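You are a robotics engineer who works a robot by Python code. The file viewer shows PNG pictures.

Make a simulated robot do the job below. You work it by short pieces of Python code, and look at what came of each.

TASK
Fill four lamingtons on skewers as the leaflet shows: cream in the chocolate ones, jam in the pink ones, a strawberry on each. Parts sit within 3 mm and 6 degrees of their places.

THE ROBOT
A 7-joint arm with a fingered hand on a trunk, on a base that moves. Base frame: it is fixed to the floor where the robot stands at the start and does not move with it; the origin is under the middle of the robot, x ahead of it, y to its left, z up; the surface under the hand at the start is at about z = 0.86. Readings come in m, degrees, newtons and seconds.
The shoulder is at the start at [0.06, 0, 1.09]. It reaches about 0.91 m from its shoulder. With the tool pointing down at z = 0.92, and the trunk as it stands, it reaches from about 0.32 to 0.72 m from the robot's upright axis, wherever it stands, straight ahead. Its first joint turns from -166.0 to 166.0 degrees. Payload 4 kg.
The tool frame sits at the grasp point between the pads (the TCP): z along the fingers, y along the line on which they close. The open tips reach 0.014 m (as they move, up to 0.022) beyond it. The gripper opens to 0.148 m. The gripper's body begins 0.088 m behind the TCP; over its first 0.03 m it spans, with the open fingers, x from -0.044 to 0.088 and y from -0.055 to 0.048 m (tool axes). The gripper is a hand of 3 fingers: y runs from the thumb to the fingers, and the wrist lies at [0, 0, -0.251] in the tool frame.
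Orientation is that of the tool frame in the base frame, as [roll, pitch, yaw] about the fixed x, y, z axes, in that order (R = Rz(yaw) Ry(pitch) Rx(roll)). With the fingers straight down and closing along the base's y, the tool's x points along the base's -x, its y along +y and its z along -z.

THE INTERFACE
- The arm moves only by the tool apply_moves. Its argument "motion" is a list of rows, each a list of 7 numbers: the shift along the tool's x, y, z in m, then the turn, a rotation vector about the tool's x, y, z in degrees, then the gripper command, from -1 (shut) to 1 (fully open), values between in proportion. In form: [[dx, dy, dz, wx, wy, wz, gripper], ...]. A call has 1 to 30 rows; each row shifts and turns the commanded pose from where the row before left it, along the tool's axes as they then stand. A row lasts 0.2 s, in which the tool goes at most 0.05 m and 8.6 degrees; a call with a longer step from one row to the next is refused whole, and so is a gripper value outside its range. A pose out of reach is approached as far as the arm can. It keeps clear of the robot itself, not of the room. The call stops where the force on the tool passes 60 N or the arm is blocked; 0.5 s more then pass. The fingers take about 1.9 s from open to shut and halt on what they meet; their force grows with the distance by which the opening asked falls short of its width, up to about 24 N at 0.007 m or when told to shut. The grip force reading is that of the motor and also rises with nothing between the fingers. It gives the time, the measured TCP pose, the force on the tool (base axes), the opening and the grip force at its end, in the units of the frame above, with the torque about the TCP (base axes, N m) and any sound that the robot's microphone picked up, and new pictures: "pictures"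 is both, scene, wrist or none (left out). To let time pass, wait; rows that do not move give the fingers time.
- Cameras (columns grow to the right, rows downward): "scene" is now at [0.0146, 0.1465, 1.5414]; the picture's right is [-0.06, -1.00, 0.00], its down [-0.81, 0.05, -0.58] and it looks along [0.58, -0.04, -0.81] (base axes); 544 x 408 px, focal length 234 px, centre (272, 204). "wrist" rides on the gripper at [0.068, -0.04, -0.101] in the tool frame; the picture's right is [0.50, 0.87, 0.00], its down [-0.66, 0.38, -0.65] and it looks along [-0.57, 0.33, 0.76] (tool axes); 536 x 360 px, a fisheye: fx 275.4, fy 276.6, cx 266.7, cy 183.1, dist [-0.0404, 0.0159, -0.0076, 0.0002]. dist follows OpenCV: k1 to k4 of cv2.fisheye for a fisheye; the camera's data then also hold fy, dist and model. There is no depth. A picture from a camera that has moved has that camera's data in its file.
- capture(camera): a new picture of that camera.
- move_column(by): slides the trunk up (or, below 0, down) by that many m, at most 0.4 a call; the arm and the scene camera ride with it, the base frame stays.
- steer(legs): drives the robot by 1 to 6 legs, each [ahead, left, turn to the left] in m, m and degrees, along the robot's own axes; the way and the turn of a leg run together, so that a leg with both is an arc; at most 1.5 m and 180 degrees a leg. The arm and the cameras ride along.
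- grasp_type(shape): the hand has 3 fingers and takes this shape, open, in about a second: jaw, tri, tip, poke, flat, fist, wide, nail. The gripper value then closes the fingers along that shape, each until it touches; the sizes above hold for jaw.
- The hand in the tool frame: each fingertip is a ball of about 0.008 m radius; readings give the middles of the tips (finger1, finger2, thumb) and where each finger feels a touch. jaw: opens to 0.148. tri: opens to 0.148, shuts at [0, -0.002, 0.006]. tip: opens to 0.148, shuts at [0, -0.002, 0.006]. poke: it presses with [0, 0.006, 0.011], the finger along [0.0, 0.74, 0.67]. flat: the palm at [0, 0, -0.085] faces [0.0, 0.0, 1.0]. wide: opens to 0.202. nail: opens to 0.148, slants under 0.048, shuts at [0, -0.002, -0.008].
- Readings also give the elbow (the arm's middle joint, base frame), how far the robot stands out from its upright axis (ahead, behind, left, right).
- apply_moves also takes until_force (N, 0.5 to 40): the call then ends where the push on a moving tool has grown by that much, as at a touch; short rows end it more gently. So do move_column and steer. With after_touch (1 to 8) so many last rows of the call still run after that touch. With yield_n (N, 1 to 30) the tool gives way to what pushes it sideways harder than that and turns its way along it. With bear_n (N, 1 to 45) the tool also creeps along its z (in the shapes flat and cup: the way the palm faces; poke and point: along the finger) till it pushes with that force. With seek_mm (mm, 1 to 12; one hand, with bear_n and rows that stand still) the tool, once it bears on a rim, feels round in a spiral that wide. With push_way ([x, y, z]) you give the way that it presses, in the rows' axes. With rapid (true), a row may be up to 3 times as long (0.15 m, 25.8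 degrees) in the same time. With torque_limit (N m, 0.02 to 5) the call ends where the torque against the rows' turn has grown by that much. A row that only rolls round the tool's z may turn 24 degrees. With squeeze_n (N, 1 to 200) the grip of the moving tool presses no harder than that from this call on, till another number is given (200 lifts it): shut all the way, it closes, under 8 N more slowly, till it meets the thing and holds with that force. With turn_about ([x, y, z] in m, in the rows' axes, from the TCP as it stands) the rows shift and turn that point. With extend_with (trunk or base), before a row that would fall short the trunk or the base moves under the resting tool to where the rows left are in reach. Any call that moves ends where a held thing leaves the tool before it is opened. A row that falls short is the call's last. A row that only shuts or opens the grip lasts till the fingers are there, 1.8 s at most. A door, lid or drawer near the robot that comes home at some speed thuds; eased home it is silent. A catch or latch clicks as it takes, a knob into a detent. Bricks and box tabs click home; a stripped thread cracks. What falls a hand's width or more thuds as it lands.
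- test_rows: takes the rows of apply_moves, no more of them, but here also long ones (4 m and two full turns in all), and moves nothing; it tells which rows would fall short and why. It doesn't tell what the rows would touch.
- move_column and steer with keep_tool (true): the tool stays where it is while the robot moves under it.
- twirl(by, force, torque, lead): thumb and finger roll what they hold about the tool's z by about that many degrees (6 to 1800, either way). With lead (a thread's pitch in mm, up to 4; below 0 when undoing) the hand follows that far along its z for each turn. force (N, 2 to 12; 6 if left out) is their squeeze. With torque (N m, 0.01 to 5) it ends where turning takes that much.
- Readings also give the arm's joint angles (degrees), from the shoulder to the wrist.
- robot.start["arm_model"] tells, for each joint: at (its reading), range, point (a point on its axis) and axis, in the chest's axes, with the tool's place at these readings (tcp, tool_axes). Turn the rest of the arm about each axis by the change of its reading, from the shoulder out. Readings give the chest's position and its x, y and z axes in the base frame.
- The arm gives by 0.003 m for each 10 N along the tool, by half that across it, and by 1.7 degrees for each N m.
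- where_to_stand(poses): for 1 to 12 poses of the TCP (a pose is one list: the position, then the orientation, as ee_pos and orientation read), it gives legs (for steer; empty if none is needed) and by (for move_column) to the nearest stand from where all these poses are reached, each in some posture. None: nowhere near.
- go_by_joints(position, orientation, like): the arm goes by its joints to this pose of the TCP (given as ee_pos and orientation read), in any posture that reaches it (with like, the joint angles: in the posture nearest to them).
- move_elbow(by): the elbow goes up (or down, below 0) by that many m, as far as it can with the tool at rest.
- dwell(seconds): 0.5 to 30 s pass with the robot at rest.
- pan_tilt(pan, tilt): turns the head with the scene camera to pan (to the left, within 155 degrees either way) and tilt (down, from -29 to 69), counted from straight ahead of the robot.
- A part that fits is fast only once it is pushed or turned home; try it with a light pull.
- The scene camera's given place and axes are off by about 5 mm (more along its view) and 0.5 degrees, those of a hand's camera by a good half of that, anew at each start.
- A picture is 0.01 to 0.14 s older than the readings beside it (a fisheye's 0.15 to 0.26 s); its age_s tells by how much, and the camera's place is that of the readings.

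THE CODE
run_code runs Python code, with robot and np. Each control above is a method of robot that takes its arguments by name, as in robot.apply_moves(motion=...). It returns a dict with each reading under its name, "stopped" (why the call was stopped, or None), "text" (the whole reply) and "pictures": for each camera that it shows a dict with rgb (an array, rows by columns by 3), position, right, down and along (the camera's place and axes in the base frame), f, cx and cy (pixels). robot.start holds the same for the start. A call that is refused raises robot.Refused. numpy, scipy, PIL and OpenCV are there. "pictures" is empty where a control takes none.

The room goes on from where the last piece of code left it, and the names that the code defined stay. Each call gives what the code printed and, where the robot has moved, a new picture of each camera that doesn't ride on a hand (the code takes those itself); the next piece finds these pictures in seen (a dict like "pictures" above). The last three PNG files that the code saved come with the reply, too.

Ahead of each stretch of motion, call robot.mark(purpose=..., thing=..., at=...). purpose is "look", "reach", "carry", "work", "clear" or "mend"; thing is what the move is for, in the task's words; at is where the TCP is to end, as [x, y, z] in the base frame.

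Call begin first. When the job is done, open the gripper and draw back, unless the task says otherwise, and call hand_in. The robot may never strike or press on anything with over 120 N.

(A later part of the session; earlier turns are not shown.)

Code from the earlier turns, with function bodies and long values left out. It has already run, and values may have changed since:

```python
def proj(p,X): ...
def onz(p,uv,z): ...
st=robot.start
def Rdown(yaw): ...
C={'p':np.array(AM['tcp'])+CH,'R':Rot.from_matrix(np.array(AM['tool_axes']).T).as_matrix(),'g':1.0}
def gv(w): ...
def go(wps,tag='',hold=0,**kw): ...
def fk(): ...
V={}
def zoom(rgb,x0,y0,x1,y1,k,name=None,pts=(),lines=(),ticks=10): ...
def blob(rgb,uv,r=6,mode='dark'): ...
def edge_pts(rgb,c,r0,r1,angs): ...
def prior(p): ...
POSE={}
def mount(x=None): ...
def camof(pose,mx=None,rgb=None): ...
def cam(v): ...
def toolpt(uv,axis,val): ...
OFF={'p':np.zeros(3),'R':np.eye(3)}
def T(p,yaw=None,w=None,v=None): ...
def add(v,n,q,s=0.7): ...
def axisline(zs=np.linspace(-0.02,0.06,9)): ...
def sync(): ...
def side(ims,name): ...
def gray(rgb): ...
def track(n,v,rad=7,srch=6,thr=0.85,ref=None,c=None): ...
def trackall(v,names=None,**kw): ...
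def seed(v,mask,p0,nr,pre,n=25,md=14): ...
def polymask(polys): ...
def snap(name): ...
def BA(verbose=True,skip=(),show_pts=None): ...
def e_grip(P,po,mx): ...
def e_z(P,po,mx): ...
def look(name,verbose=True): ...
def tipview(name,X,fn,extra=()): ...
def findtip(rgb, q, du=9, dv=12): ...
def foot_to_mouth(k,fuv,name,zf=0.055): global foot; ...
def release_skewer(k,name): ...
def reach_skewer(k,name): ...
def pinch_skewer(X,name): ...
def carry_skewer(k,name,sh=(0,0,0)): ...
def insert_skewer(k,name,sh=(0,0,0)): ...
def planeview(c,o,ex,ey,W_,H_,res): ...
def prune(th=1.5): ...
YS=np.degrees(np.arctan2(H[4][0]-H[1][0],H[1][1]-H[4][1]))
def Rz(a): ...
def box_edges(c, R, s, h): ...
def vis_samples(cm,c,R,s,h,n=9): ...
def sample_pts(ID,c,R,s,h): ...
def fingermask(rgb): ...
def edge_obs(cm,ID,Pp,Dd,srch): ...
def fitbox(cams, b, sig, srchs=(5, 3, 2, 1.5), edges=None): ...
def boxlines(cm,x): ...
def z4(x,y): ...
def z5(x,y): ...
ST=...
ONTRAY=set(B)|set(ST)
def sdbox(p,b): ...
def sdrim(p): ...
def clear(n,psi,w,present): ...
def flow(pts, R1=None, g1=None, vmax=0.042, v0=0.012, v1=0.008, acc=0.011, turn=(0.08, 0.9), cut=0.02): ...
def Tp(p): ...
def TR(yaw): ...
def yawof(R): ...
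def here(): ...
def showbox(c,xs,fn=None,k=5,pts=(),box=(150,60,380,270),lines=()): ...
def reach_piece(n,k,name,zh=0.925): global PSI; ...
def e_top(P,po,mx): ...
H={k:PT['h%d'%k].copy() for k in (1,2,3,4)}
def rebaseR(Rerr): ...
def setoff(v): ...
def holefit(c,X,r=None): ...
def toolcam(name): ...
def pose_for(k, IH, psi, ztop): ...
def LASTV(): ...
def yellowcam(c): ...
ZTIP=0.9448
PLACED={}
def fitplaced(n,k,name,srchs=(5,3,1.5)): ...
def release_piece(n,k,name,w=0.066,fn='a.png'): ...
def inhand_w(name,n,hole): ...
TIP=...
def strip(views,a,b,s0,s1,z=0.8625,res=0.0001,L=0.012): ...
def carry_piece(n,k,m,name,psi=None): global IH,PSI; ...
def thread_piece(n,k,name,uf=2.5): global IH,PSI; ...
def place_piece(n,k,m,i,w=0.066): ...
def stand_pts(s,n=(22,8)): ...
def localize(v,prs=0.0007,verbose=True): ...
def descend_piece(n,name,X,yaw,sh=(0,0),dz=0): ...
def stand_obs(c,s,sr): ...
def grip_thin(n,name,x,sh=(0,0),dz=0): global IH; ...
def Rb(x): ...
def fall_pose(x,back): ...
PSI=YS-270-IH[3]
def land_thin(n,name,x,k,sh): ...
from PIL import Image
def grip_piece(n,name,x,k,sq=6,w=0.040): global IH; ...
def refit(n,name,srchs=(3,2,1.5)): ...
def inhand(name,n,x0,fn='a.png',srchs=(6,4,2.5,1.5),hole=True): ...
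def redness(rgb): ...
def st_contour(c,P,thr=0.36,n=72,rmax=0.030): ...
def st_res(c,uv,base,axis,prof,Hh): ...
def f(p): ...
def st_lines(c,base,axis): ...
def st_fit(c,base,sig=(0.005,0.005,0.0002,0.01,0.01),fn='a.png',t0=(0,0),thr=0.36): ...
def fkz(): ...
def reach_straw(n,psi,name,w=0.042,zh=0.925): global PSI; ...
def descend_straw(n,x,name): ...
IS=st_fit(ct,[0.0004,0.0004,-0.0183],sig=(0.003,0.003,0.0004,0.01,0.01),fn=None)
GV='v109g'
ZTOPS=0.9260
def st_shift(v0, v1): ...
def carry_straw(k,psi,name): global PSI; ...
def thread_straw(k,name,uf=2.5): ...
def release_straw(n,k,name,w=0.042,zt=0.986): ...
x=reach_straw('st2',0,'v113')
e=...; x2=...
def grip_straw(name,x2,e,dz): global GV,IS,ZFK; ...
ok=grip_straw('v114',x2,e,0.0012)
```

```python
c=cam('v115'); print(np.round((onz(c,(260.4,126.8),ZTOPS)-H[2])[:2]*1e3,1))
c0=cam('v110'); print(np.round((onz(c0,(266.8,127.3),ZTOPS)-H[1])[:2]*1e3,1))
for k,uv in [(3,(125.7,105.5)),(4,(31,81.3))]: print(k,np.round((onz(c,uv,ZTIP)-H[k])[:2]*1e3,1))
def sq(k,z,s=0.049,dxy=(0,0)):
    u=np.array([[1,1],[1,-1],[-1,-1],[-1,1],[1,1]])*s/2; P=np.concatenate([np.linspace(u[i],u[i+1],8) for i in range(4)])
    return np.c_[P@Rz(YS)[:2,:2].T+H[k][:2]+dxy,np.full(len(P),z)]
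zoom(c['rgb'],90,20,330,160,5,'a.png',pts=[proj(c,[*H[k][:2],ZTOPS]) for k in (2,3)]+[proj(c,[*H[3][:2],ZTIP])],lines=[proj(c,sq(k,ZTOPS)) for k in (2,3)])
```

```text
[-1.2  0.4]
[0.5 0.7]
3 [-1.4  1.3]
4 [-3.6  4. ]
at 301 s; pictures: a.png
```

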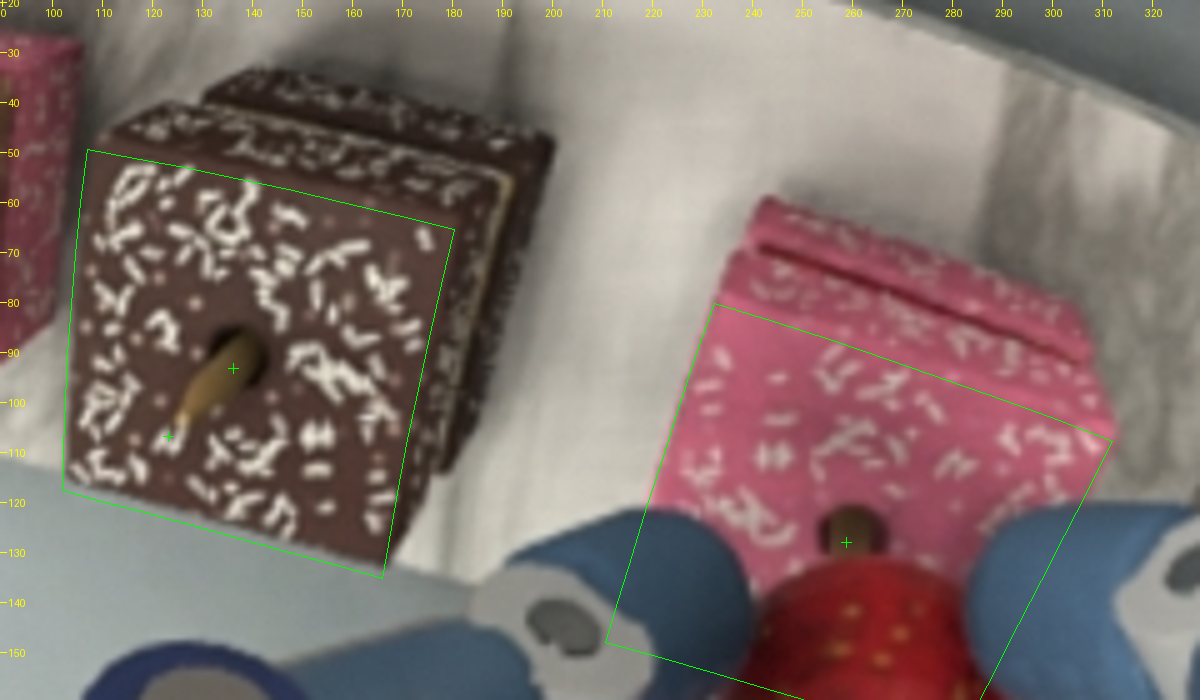

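```python
OFF['p'][:2]+=[0.0014,-0.0004]
X,sh_=thread_straw(2,'v116'); dzk=fk()[0][2]-ZFK; print('rise above tray grip mm',round(dzk*1e3,1),st['ft_force'])
if st['stopped'] and 0.0628<dzk<0.0660 and np.abs(sh_[:,:2]).max()<2.5 and np.linalg.norm((X-H[2])[:2])<0.002: release_straw('st2',2,'v117')
```

```text
t 303.4 cmd [0.4108 0.3275 0.932 ] ee [0.4101, 0.3256, 0.9465] fk [0.4116 0.326  0.9472] ori [180.0, 0.0, -179.8] F [-0.2, 0.3, 1.2] w 0.0255 gf 4.2 trunk -0.527
    {'stopped': "stopped in row 10: the force on the tool changed by as much as was asked; the commanded pose now lies on the row's line, as far along as the tool got", 'touch': [[0.0124, 0.0084, 0.0057], [-0.0126, 0.0077, 0.0051], [-0.0015, -0.0141, 0.0056]], "joints allow a turn about the tool's z of": [270.0, -180.0], 'stopped in row 10': "the force on the tool changed by as much as was asked; the commanded pose now lies on the row's line, as far along as the tool got"}
v116 pose [0.4102 0.3264 0.9457] d [-0.75  0.34 -1.04] n 6 21 med 0.18
off [-0.6 -1.1  7.8] [0.04 0.05 0.17]
shift px [[0.02, 0.19, 0.95], [0.67, 0.1, 0.88]]
base at [0.4104 0.3271 0.9262] err mm [-0.   1.   0.2] touch [[0.0124, 0.0084, 0.0057], [-0.0126, 0.0077, 0.0051], [-0.0015, -0.0141, 0.0056]]
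rise above tray grip mm 65.5 [-0.2, 0.3, 1.2]
t 305.6 cmd [0.4108 0.3275 0.9782] ee [0.4113, 0.3277, 0.9868] fk [0.4116 0.3273 0.9874] ori [180.0, 0.0, -179.8] F [0.1, -0.8, -1.3] w 0.0429 gf 0.1 trunk -0.527
    {"joints allow a turn about the tool's z of": [270.0, -180.0]}
v117 pose [0.4113 0.3271 0.9851] d [ 0.18 -0.3  -1.87] n 7 27 med 0.35
off [ 0.5 -0.4  6.9] [0.02 0.06 0.22]
straw [410.5 327.5 928.2] tilt [-0.   1.3] 39 res 0.20
PLACED st2 2 err mm [0.1 1.4 2.2]
at 306 s; pictures: scene, b.png, a.png, now.png
```

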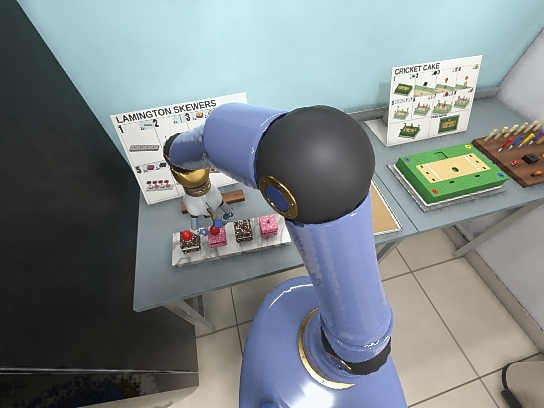

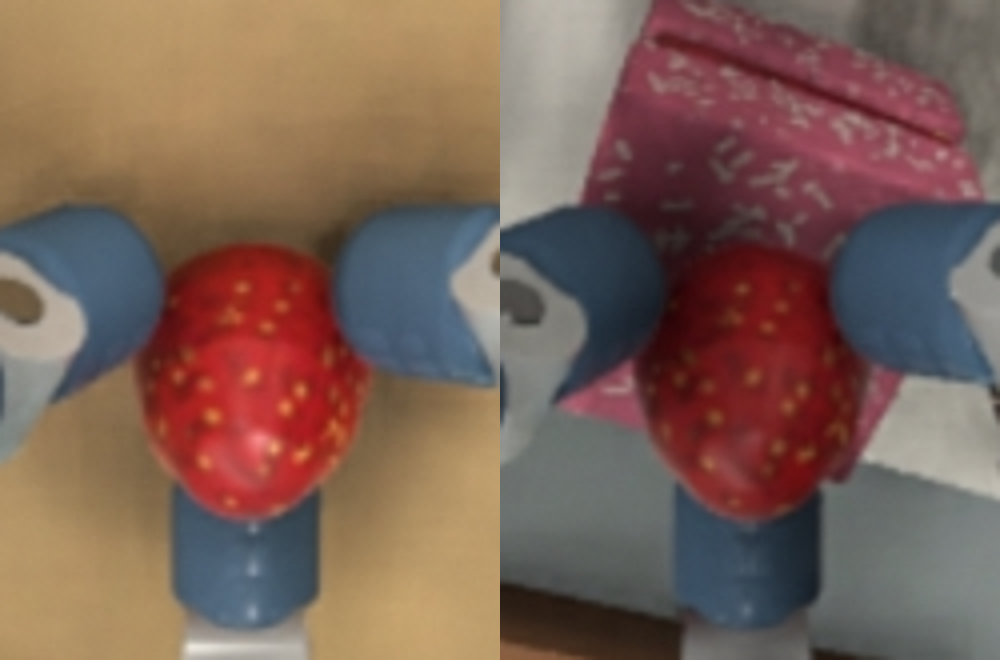

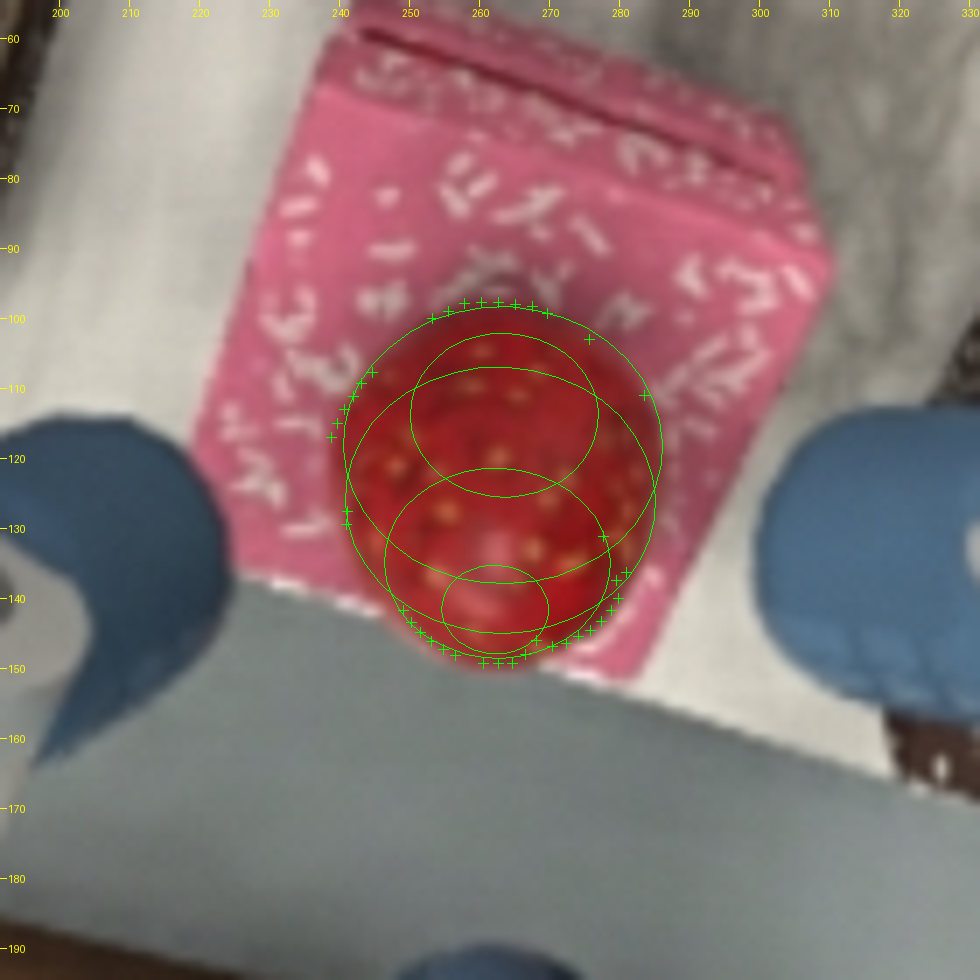

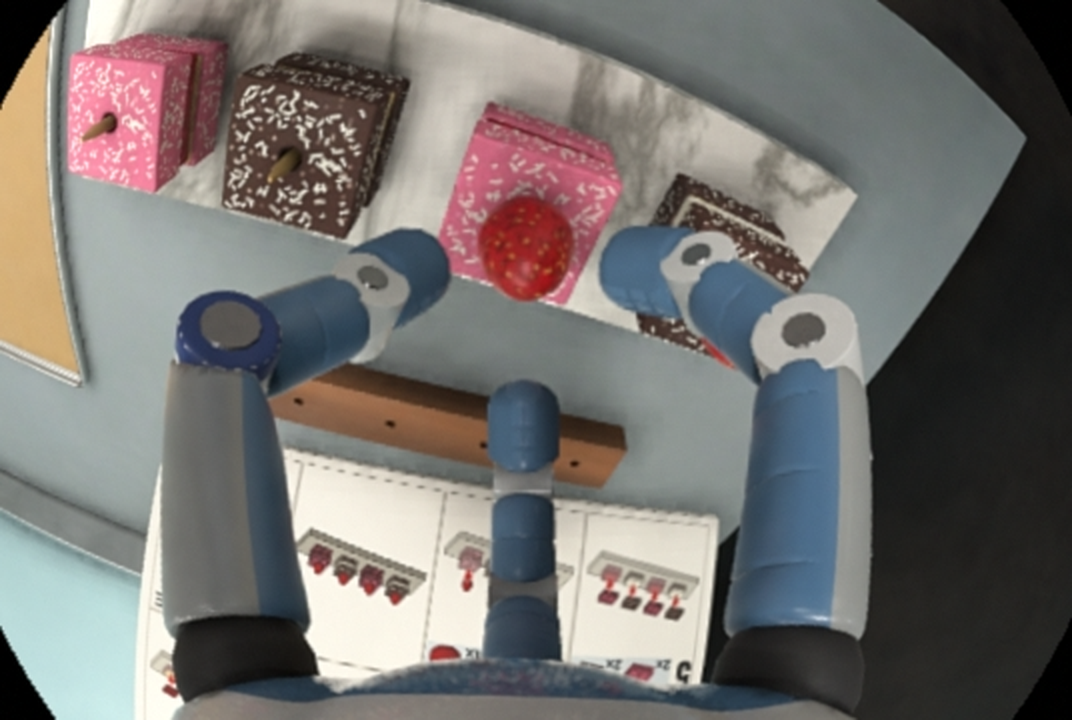

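```python
for n in ('st3','st4'):
    for psi in (-70,-60,-50,20,25,30,35): print(n,psi,clear(n,psi,0.040,ONTRAY))
c=cam('v117')
for k,uv in [(3,(135.3,90.5)),(4,(41.5,69.5))]: print(k,np.round((onz(c,uv,ZTIP)-H[k])[:2]*1e3,1))
```

```text
st3 -70 ((np.float64(0.002306182925819581), 'st4'), array([10.,  0., 49.]))
st3 -60 ((np.float64(0.00820919181257051), 'st4'), array([15., -4., 48.]))
st3 -50 ((np.float64(0.013653619020216648), 'st4'), array([21., -6., 46.]))
st3 20 ((np.float64(-0.011172988870010812), 'st4'), array([48., -3., 14.]))
st3 25 ((np.float64(-0.010023948650584707), 'st4'), array([49., -1., 11.]))
st3 30 ((np.float64(-0.008204846790037464), 'st4'), array([50.,  1.,  9.]))
st3 35 ((np.float64(-0.005922834413337113), 'st4'), array([50.,  3.,  7.]))
st4 -70 ((np.float64(-0.002335410393241543), 'st3'), array([ 4., -6., 43.]))
st4 -60 ((np.float64(-0.007405219421482003), 'st3'), array([ 9., -9., 42.]))
st4 -50 ((np.float64(-0.01083932601123053), 'st3'), array([ 15., -12.,  40.]))
st4 20 ((np.float64(0.01461676996778079), 'st3'), array([42., -9.,  8.]))
st4 25 ((np.float64(0.01200315575880004), 'st3'), array([43., -7.,  6.]))
st4 30 ((np.float64(0.009303850645873019), 'st3'), array([44., -5.,  3.]))
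st4 35 ((np.float64(0.006337845650709337), 'st3'), array([44., -3.,  1.]))
3 [0.6 0.8]
4 [-0.1  1.8]
at 306 s; pictures: none, as the robot has not moved
```

```python
TIP[3]=np.r_[H[3][:2]+[0.0,0.0009],ZTIP]; TIP[4]=np.r_[H[4][:2]+[-0.0002,0.0009],ZTIP]
x=reach_straw('st4',35,'v118',w=0.038); print(st['joint angles'])
Image.fromarray(V['v118']['rgb']).resize((1072,720),Image.LANCZOS).save('now.png')
```

```text
t 309.5 cmd [ 0.7038 -0.1045  0.9162] ee [0.7043, -0.1075, 0.9272] fk [ 0.7052 -0.106   0.9283] ori [-180.0, -0.1, -144.8] F [0.9, -1.1, 0.7] w 0.0369 gf 0.0 trunk -0.527
    {"joints allow a turn about the tool's z of": [330.0, -40.0]}
v118 pose [ 0.7044 -0.1067  0.9274] d [0. 0. 0.] n 0 0 med None
off [ 0.6 -2.2 11.1] [-0.1   0.06  0.14]
straw [ 704.7 -104.8  862.9] tilt [-0.  0.] 61 res 0.24
shift [0.4 0.1]
[9.2, 54.9, -8.8, 55.7, 7.5, 69.9, -142.0]
at 310 s; pictures: scene, a.png, now.png
```

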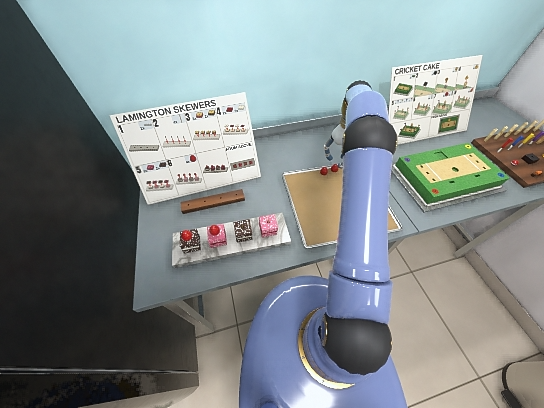

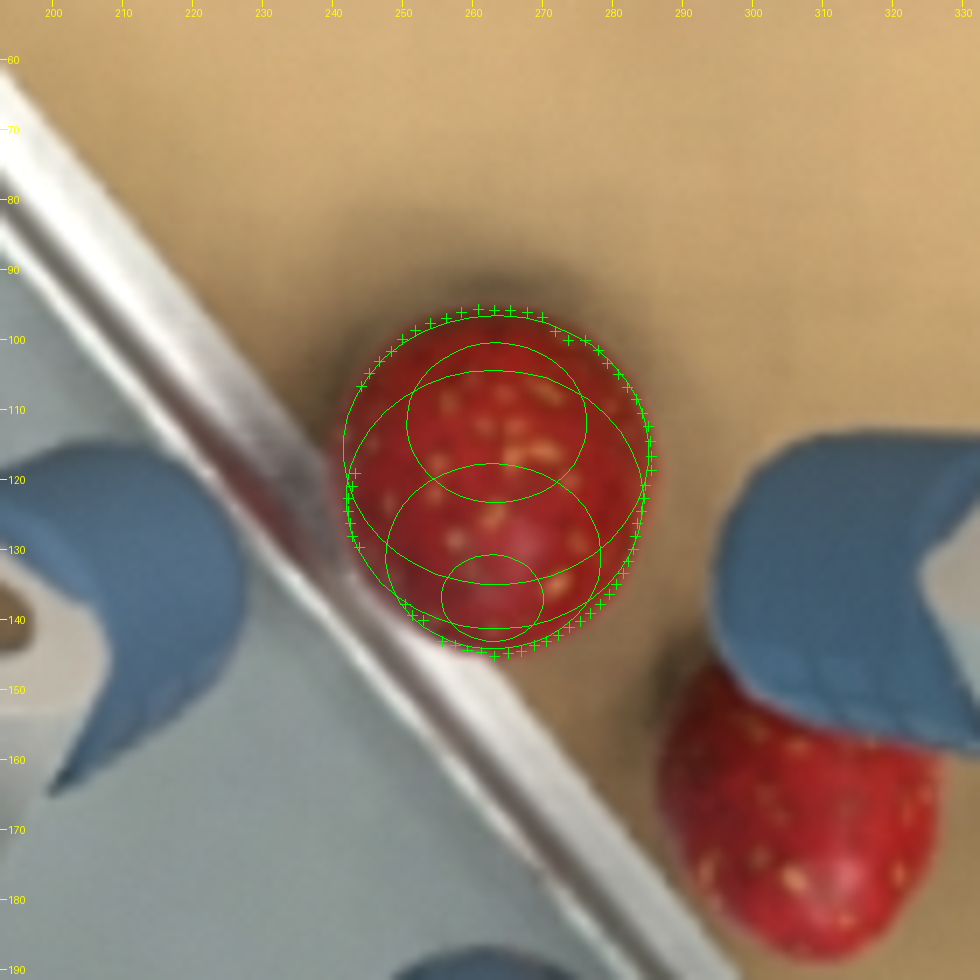

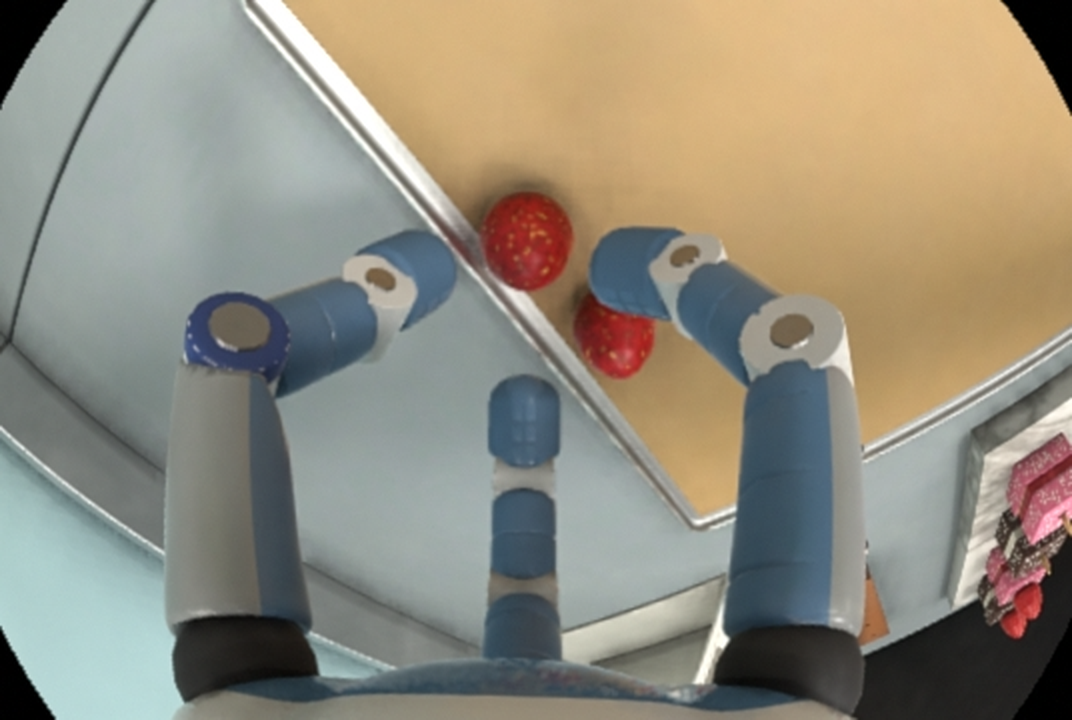

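```python
ZGS=0.8818
x2,e=descend_straw('st4',x,'v119'); print(st['text'])
Image.fromarray(V['v119']['rgb']).resize((1072,720),Image.LANCZOS).save('now.png')
```

```text
t 311.0 cmd [ 0.704  -0.1026  0.8702] ee [0.7049, -0.1027, 0.8784] fk [ 0.706  -0.1033  0.8813] ori [-180.0, -0.2, -144.8] F [-0.6, 0.2, 0.6] w 0.0369 gf 0.0 trunk -0.527
    {'touch': [[0.0208, 0.0163, 0.0165], None, None], "joints allow a turn about the tool's z of": [340.0, -50.0]}
v119 pose [ 0.7051 -0.1032  0.8803] d [-0.1   0.08  0.41] n 1 0 med 2.87
off [ 1.1 -0.5 10.1] [-0.08  0.08  0.07]
straw [ 704.7 -105.   863.8] tilt [-0. -0.] 34 res 0.15
in hand frame mm [ -1.4  -1.3 -16.5] world [ -0.4  -1.9 -16.5]
clock: 311.0
ee_pos: [0.7049, -0.1027, 0.8784]
orientation: [-180.0, -0.2, -144.8]
ft_force: [-0.6, 0.2, 0.6]
ft_torque: [0.01, 0.03, -0.01]
grip_width: 0.0369
gripper_force: 0.0
shape: jaw
fingertips: [[0.0242, 0.0132, 0.006], [-0.0239, 0.0144, 0.0054], [-0.0005, -0.0267, 0.0065]]
touch: [[0.0208, 0.0163, 0.0165], -, -]
joint angles: [9.2, 58.1, -8.0, 58.0, 7.4, 64.3, -141.7]
elbow: [0.4118, -0.0194, 1.2358]
joints allow a turn about the tool's z of: [340.0, -50.0]
trunk travel left (down, up): [-0.527, 0.063]
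robot x, y, heading: [0.0514, 0.0343, 0.1]
stands out: [0.705, 0.327, 0.328, 0.294]
chest position: [0.0495, 0.036, 1.0901]
chest axes: [[1.0, 0.0, -0.0001], [0.0, 1.0, 0.0], [0.0001, 0.0, 1.0]]
head pan, tilt: [-3.4, 54.4]
at 311 s; pictures: scene, a.png, now.png
```

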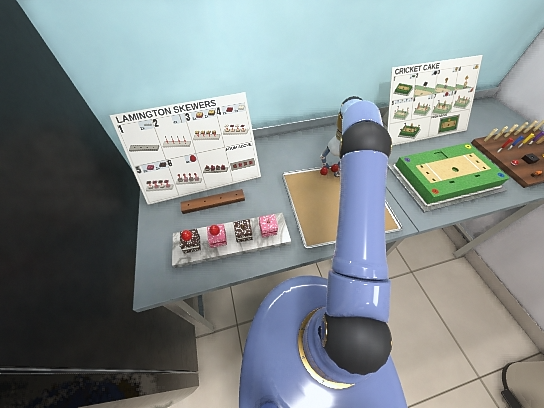

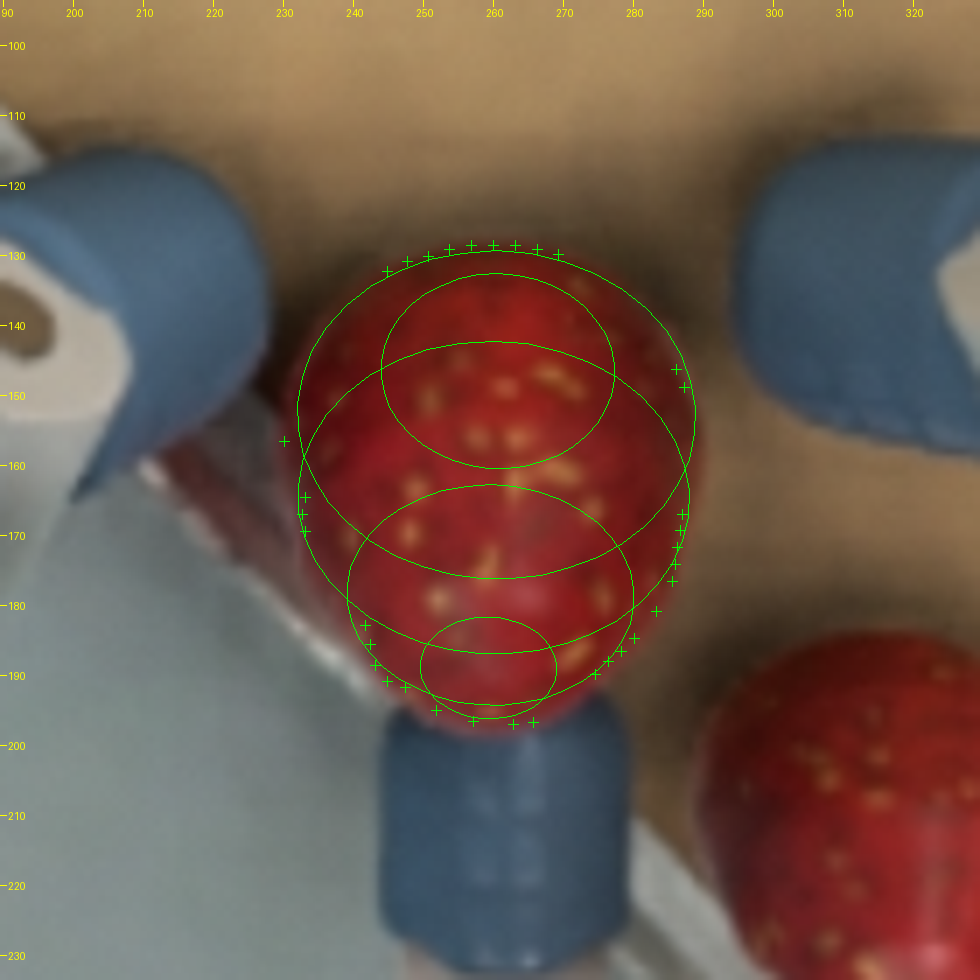

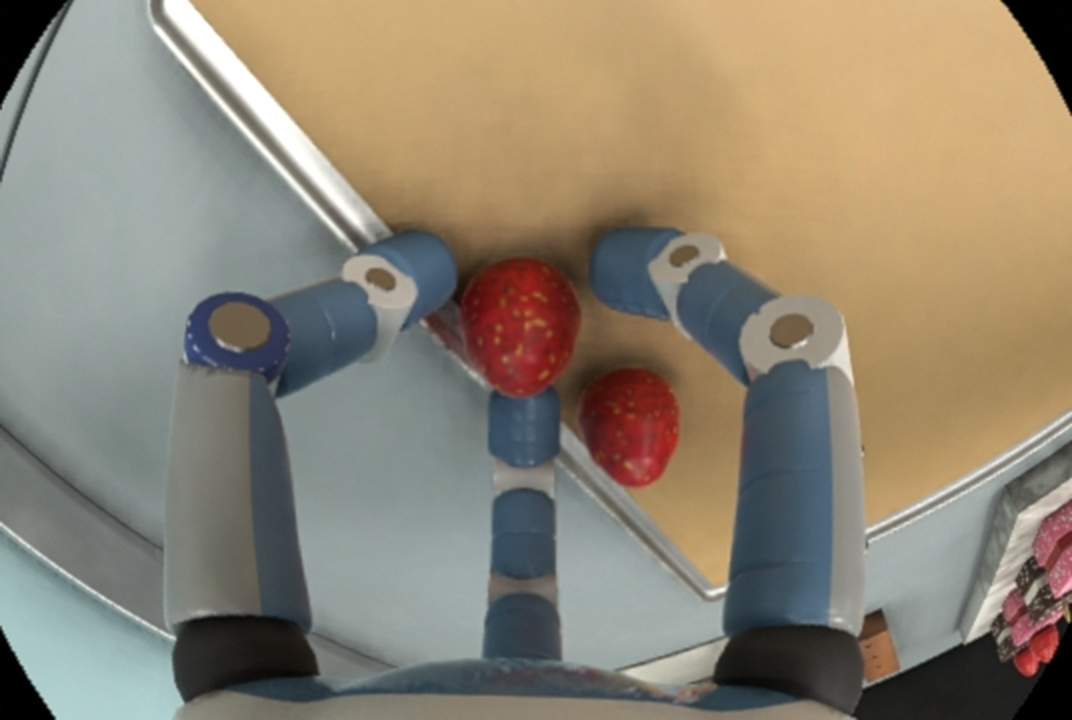

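```python
ok=grip_straw('v119',x2,e,-0.0011); print(ok,IS)
IS[2]=-0.0185
if ok: X=carry_straw(3,10,'v120'); Image.fromarray(V['v120']['rgb']).resize((1072,720),Image.LANCZOS).save('now.png')
```

```text
t 312.2 cmd [ 0.7037 -0.1039  0.8713] ee [0.7039, -0.106, 0.8799] fk [ 0.7053 -0.1052  0.8818] ori [-180.0, -0.2, -144.8] F [0.4, 1.0, -0.2] w 0.0255 gf 3.6 trunk -0.527
    {'mean force': [-0.21, 0.26, -0.13], 'touch': [[0.012, 0.0083, 0.0052], [-0.0142, 0.0069, 0.0047], [-0.0006, -0.0143, 0.0053]], "joints allow a turn about the tool's z of": [340.0, -50.0]}
straw [  1.    0.4 -17.3] tilt [-0.  0.] 42 res 0.40
tips centre [-0.2  1.4] [[0.012, 0.0083, 0.0052], [-0.0142, 0.0069, 0.0047], [-0.0006, -0.0143, 0.0053]] 0.0255
True [ 0.001   0.0004 -0.0196 -0.      0.    ]
t 316.4 cmd [0.422  0.2481 0.9583] ee [0.4213, 0.2478, 0.9667] fk [0.4222 0.2475 0.9667] ori [-180.0, -0.2, -169.6] F [0.0, 0.5, -0.8] w 0.0259 gf 4.2 trunk -0.527
    {'touch': [[0.013, 0.0063, 0.0055], [-0.0135, 0.0069, 0.0052], [-0.0009, -0.0143, 0.0046]], "joints allow a turn about the tool's z of": [290.0, -110.0]}
v120 pose [0.4209 0.2473 0.9662] d [-0.82 -0.3  -0.36] n 6 22 med 0.14
off [-1.2 -0.8  7.9] [-0.12  0.08  0.28]
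shift px [[0.68, -0.08, 0.87], [1.51, 0.11, 0.77]]
base over [0.4218 0.2478 0.9477] err to tip mm [-2.3 -0.3  2.9]
at 316 s; pictures: scene, c.png, a.png, now.png
```

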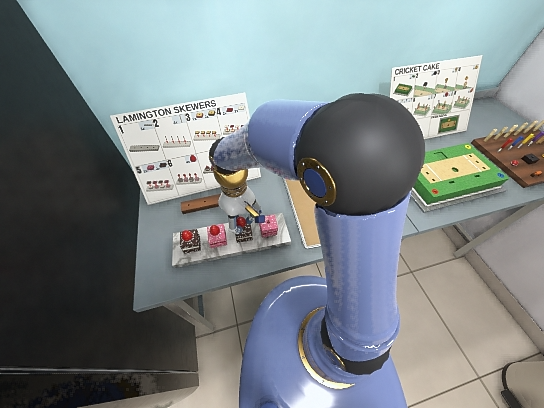

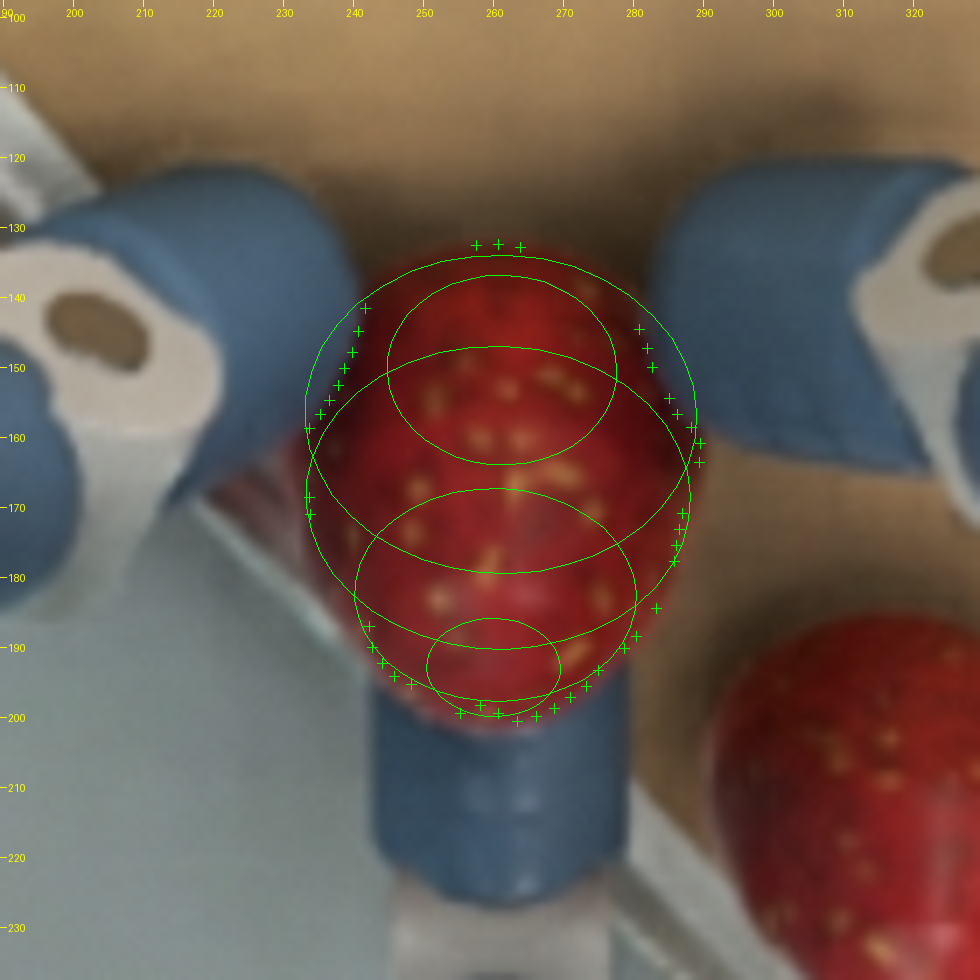

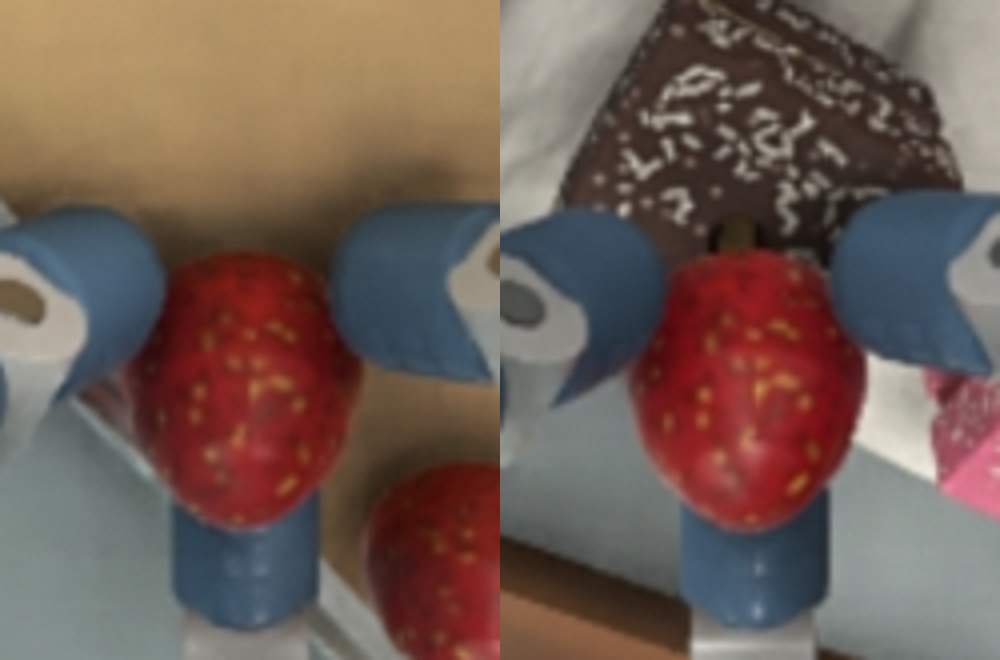

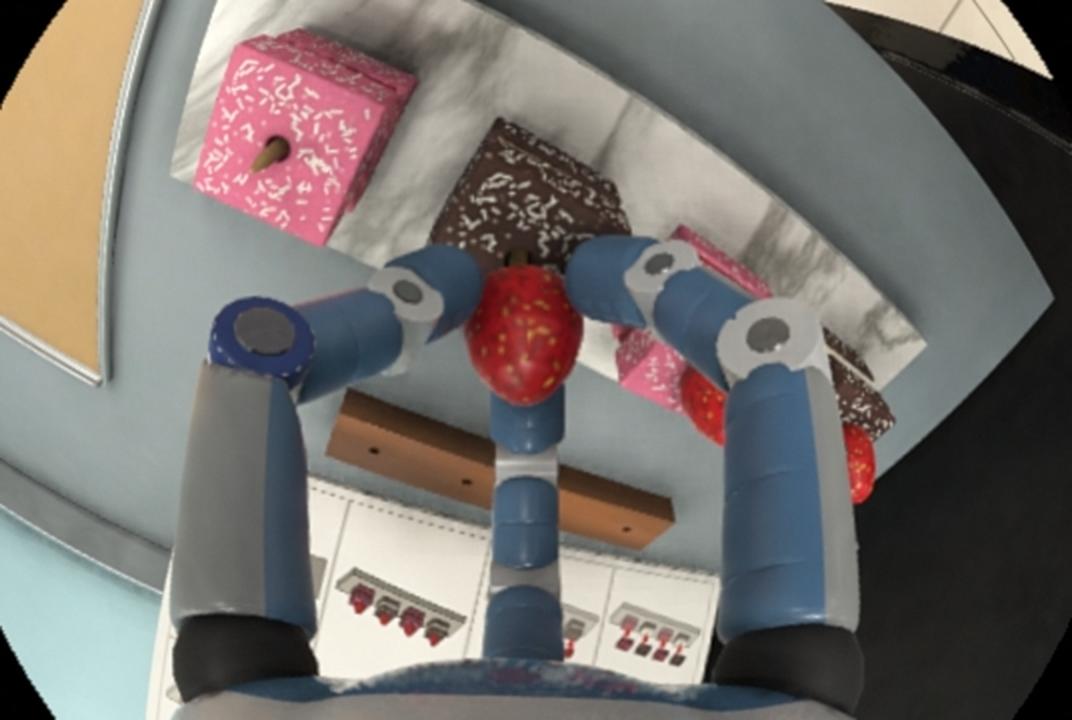

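```python
c=cam('v120'); he=(onz(c,(259,130.3),ZTOPS)-H[3])[:2]; print(np.round(he*1e3,1), 'tip4',np.round((onz(c,(126,85.5),ZTIP)-H[4])[:2]*1e3,1),'hole4',np.round((onz(c,(138.3,74.5),ZTOPS)-H[4])[:2]*1e3,1))
def thread_straw(k,name,uf=2.5,d0=0.002):
    t=Tp(np.array([H[k][0],H[k][1],ZTOPS])-Rz(PSI)@IS[:3]); robot.mark(purpose='carry',thing='strawberry',at=list(t+OFF['p']))
    z0=C['p'][2]; a=t[:2]+(TIP[k]-H[k])[:2]*0.6
    r=go([([a[0],a[1],z0-d0],None,None,0.004),([a[0],a[1],z0-d0-0.008],None,None,0.003),([t[0],t[1],t[2]+0.003],None,None,0.004),(t+[0,0,-0.005],None,None,0.002)],until_force=uf)
    if r['stopped']: C['p'][2]=fk()[0][2]-OFF['p'][2]-0.0008
    c=look(name); po=POSE[name]; X=po[0]+po[1]@Rdown(0).T@IS[:3]; sh_=st_shift(GV,name); print('shift px',sh_.tolist()); print('base at',X,'err mm',np.round((X-[H[k][0],H[k][1],ZTOPS])*1e3,1), 'touch',st.get('touch'))
    a=Image.fromarray(V[GV]['rgb']).crop((200,70,325,235)).resize((500,660),Image.BICUBIC); b=Image.fromarray(V[name]['rgb']).crop((200,70,325,235)).resize((500,660),Image.BICUBIC)
    W=Image.new('RGB',(1000,660)); W.paste(a,(0,0)); W.paste(b,(500,0)); W.save('b.png'); return X,sh_
if np.linalg.norm(he)<0.002:
    IS[:2]=[0.0007,0.0009]; OFF['p'][:2]-=0.6*(he-np.array([0.0,-0.0003]))
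    X,sh_=thread_straw(3,'v121',d0=0.0005); print(st['ft_force'])
    if st['stopped'] and abs(X[2]-ZTOPS)<0.0018 and np.abs(sh_[:,:2]).max()<2.5 and np.linalg.norm((X-H[3])[:2])<0.002: release_straw('st4',3,'v122')
```

```text
[-0.5 -0.2] tip4 [-1.2  0.3] hole4 [ 0.  -0.2]
t 319.1 cmd [0.4244 0.2471 0.9316] ee [0.4231, 0.2456, 0.9441] fk [0.4244 0.2458 0.9436] ori [-180.0, -0.2, -169.6] F [0.4, -0.9, 2.0] w 0.0269 gf 3.8 trunk -0.526
    {'stopped': "stopped in row 11: the force on the tool changed by as much as was asked; the commanded pose now lies on the row's line, as far along as the tool got", 'touch': [[0.0121, 0.0083, 0.0053], [-0.0141, 0.0066, 0.0055], [-0.0013, -0.014, 0.0051]], "joints allow a turn about the tool's z of": [290.0, -160.0], 'stopped in row 11': "the force on the tool changed by as much as was asked; the commanded pose now lies on the row's line, as far along as the tool got"}
v121 pose [0.4237 0.2453 0.9438] d [-0.28 -0.77 -0.37] n 4 27 med 0.19
off [-0.7 -1.8  8.9] [-0.13  0.08  0.35]
shift px [[-0.04, 0.75, 0.94], [0.08, 0.98, 0.88]]
base at [0.4242 0.2463 0.9253] err mm [ 0.1 -1.  -0.7] touch [[0.0121, 0.0083, 0.0053], [-0.0141, 0.0066, 0.0055], [-0.0013, -0.014, 0.0051]]
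[0.4, -0.9, 2.0]
t 321.4 cmd [0.4244 0.2471 0.9771] ee [0.4257, 0.2442, 0.9862] fk [0.4262 0.2444 0.9865] ori [-180.0, -0.2, -169.6] F [-0.4, 0.0, -0.2] w 0.0419 gf 0.1 trunk -0.526
    {"joints allow a turn about the tool's z of": [300.0, -110.0]}
v122 pose [0.4251 0.2442 0.9861] d [-0.57 -0.14 -0.26] n 8 27 med 0.09
off [ 0.7 -2.9  9. ] [-0.09  0.05  0.3 ]
straw [426.1 245.8 922.3] tilt [-7.1  5. ] 29 res 0.14
PLACED st4 3 err mm [ 2.  -1.5 -3.7]
at 321 s; pictures: scene, b.png, a.png, now.png
```

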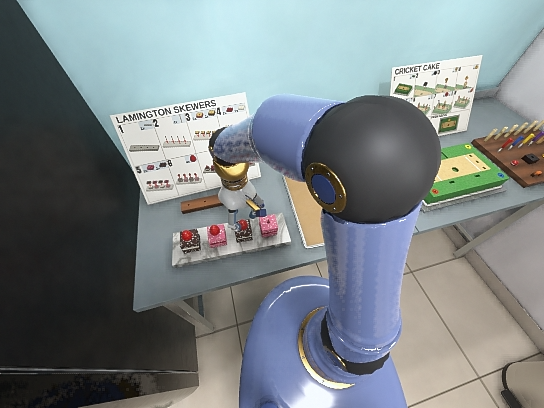

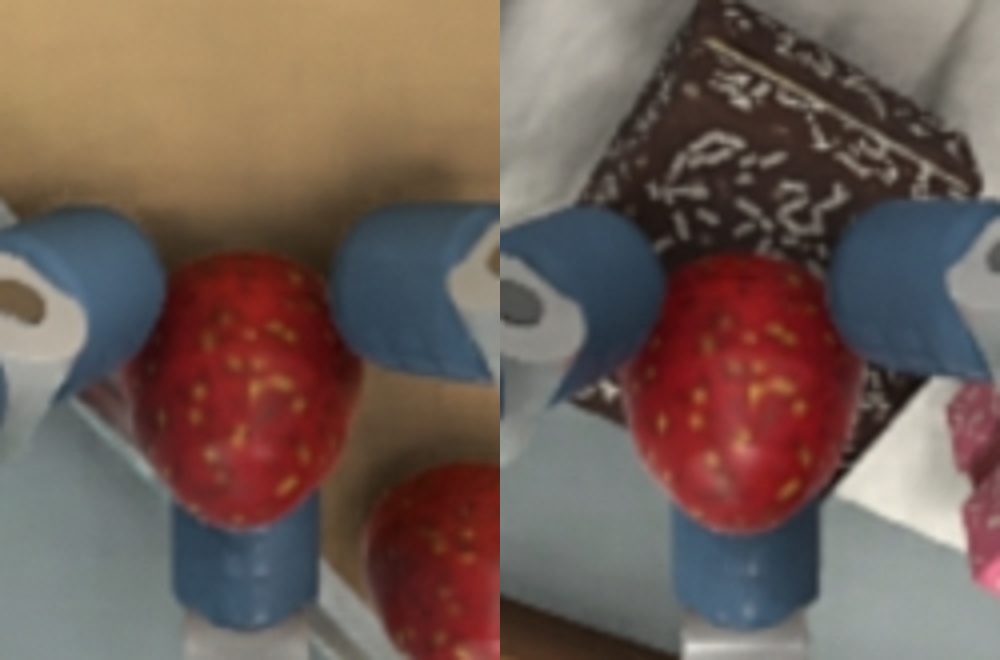

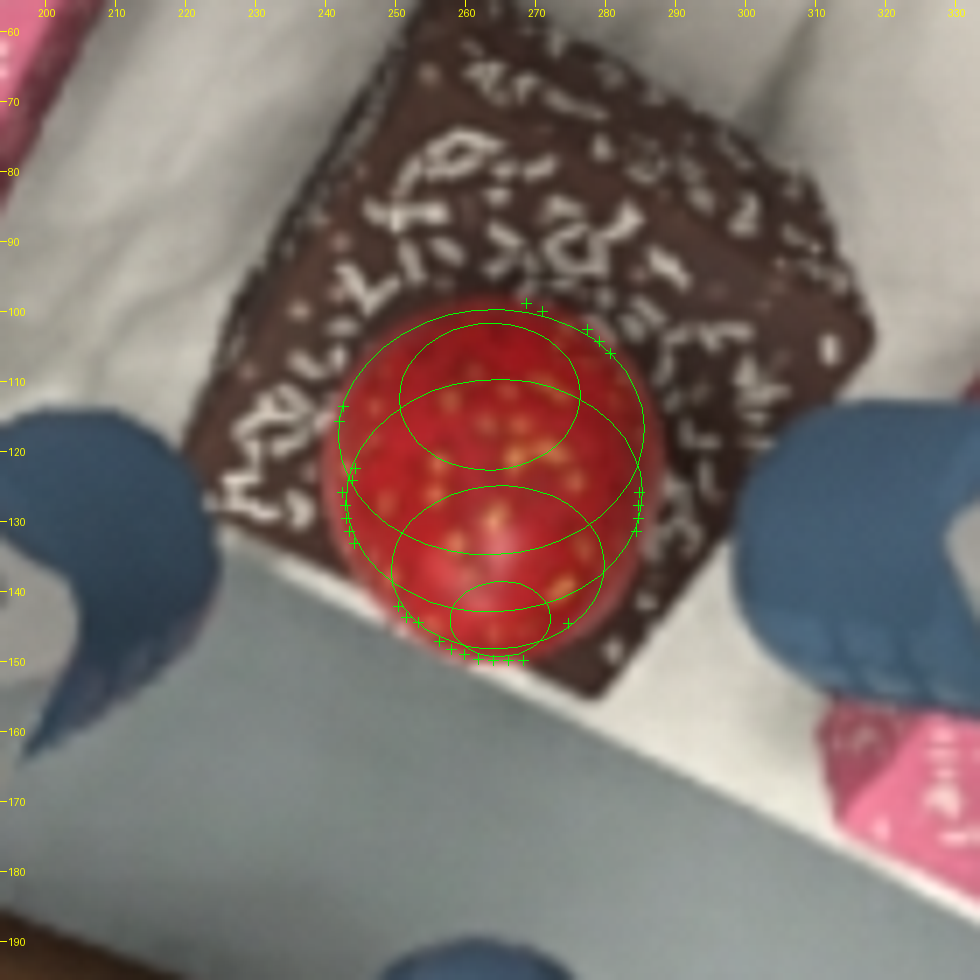

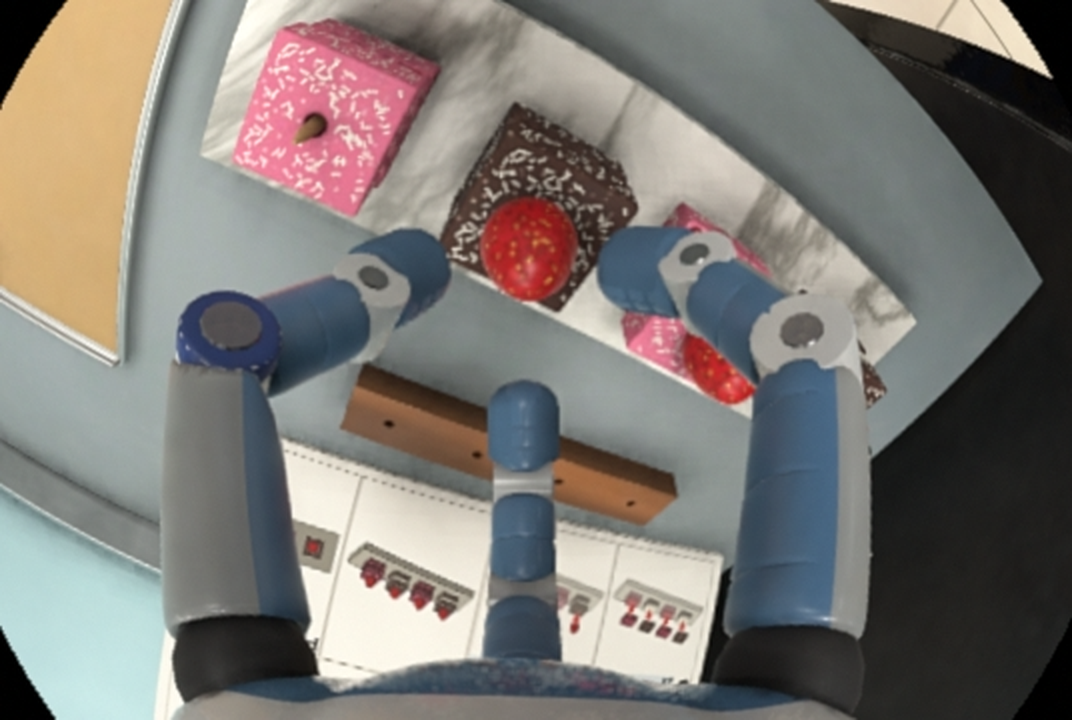

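```python
c=cam('v122'); t4=(onz(c,(148.8,70.3),ZTIP)-H[4])[:2]; print('tip4',np.round(t4*1e3,1))
TIP[4]=np.r_[H[4][:2]+[-0.0005,0.0005],ZTIP]
x=reach_straw('st3',30,'v123',w=0.040)
if np.linalg.norm(x[:2]-ST['st3'])<0.003:
    ZGS=0.8824
    x2,e=descend_straw('st3',x,'v124'); print(st['text'])
```

```text
tip4 [-1.1  1. ]
t 324.8 cmd [ 0.6906 -0.0568  0.9161] ee [0.6925, -0.0578, 0.9249] fk [ 0.691  -0.0574  0.9252] ori [-179.9, 0.1, -150.0] F [0.3, 0.0, -0.1] w 0.0396 gf 0.0 trunk -0.526
    {"joints allow a turn about the tool's z of": [330.0, -60.0]}
v123 pose [ 0.6916 -0.057   0.9258] d [0.02 0.26 0.71] n 1 0 med 3.25
off [ 1.  -0.3  9.7] [ 0.05 -0.12  0.03]
straw [692.2 -58.9 862.2] tilt [-0. -0.] 60 res 0.23
shift [0.8 0.7]
t 326.2 cmd [ 0.6912 -0.0587  0.8738] ee [0.6915, -0.0599, 0.8836] fk [ 0.6921 -0.0597  0.883 ] ori [180.0, 0.1, -150.0] F [0.7, 0.1, 0.5] w 0.0396 gf 0.1 trunk -0.526
    {"joints allow a turn about the tool's z of": [330.0, -60.0]}
v124 pose [ 0.6917 -0.0595  0.8835] d [0. 0. 0.] n 0 0 med None
off [ 0.5 -0.8  9.7] [ 0.06 -0.06  0.08]
straw [690.5 -59.5 862.2] tilt [-0. -0.] 42 res 0.11
in hand frame mm [ -1.1   0.6 -21.4] world [ -1.2   0.  -21.4]
clock: 326.2
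ee_pos: [0.6915, -0.0599, 0.8836]
orientation: [180.0, 0.1, -150.0]
ft_force: [0.7, 0.1, 0.5]
ft_torque: [-0.03, 0.02, -0.01]
grip_width: 0.0396
gripper_force: 0.1
shape: jaw
fingertips: [[0.0245, 0.0145, 0.0056], [-0.0247, 0.0144, 0.0071], [0.0007, -0.0282, 0.0054]]
joint angles: [4.7, 53.4, -8.4, 66.9, 7.8, 60.2, -133.7]
elbow: [0.4021, 0.0066, 1.2649]
joints allow a turn about the tool's z of: [330.0, -60.0]
trunk travel left (down, up): [-0.526, 0.064]
robot x, y, heading: [0.0514, 0.0343, 0.1]
stands out: [0.691, 0.327, 0.328, 0.294]
chest position: [0.0492, 0.0355, 1.0914]
chest axes: [[1.0, 0.0, -0.0001], [0.0, 1.0, -0.0001], [0.0001, 0.0001, 1.0]]
head pan, tilt: [-3.4, 54.4]
at 326 s; pictures: scene, a.png
```

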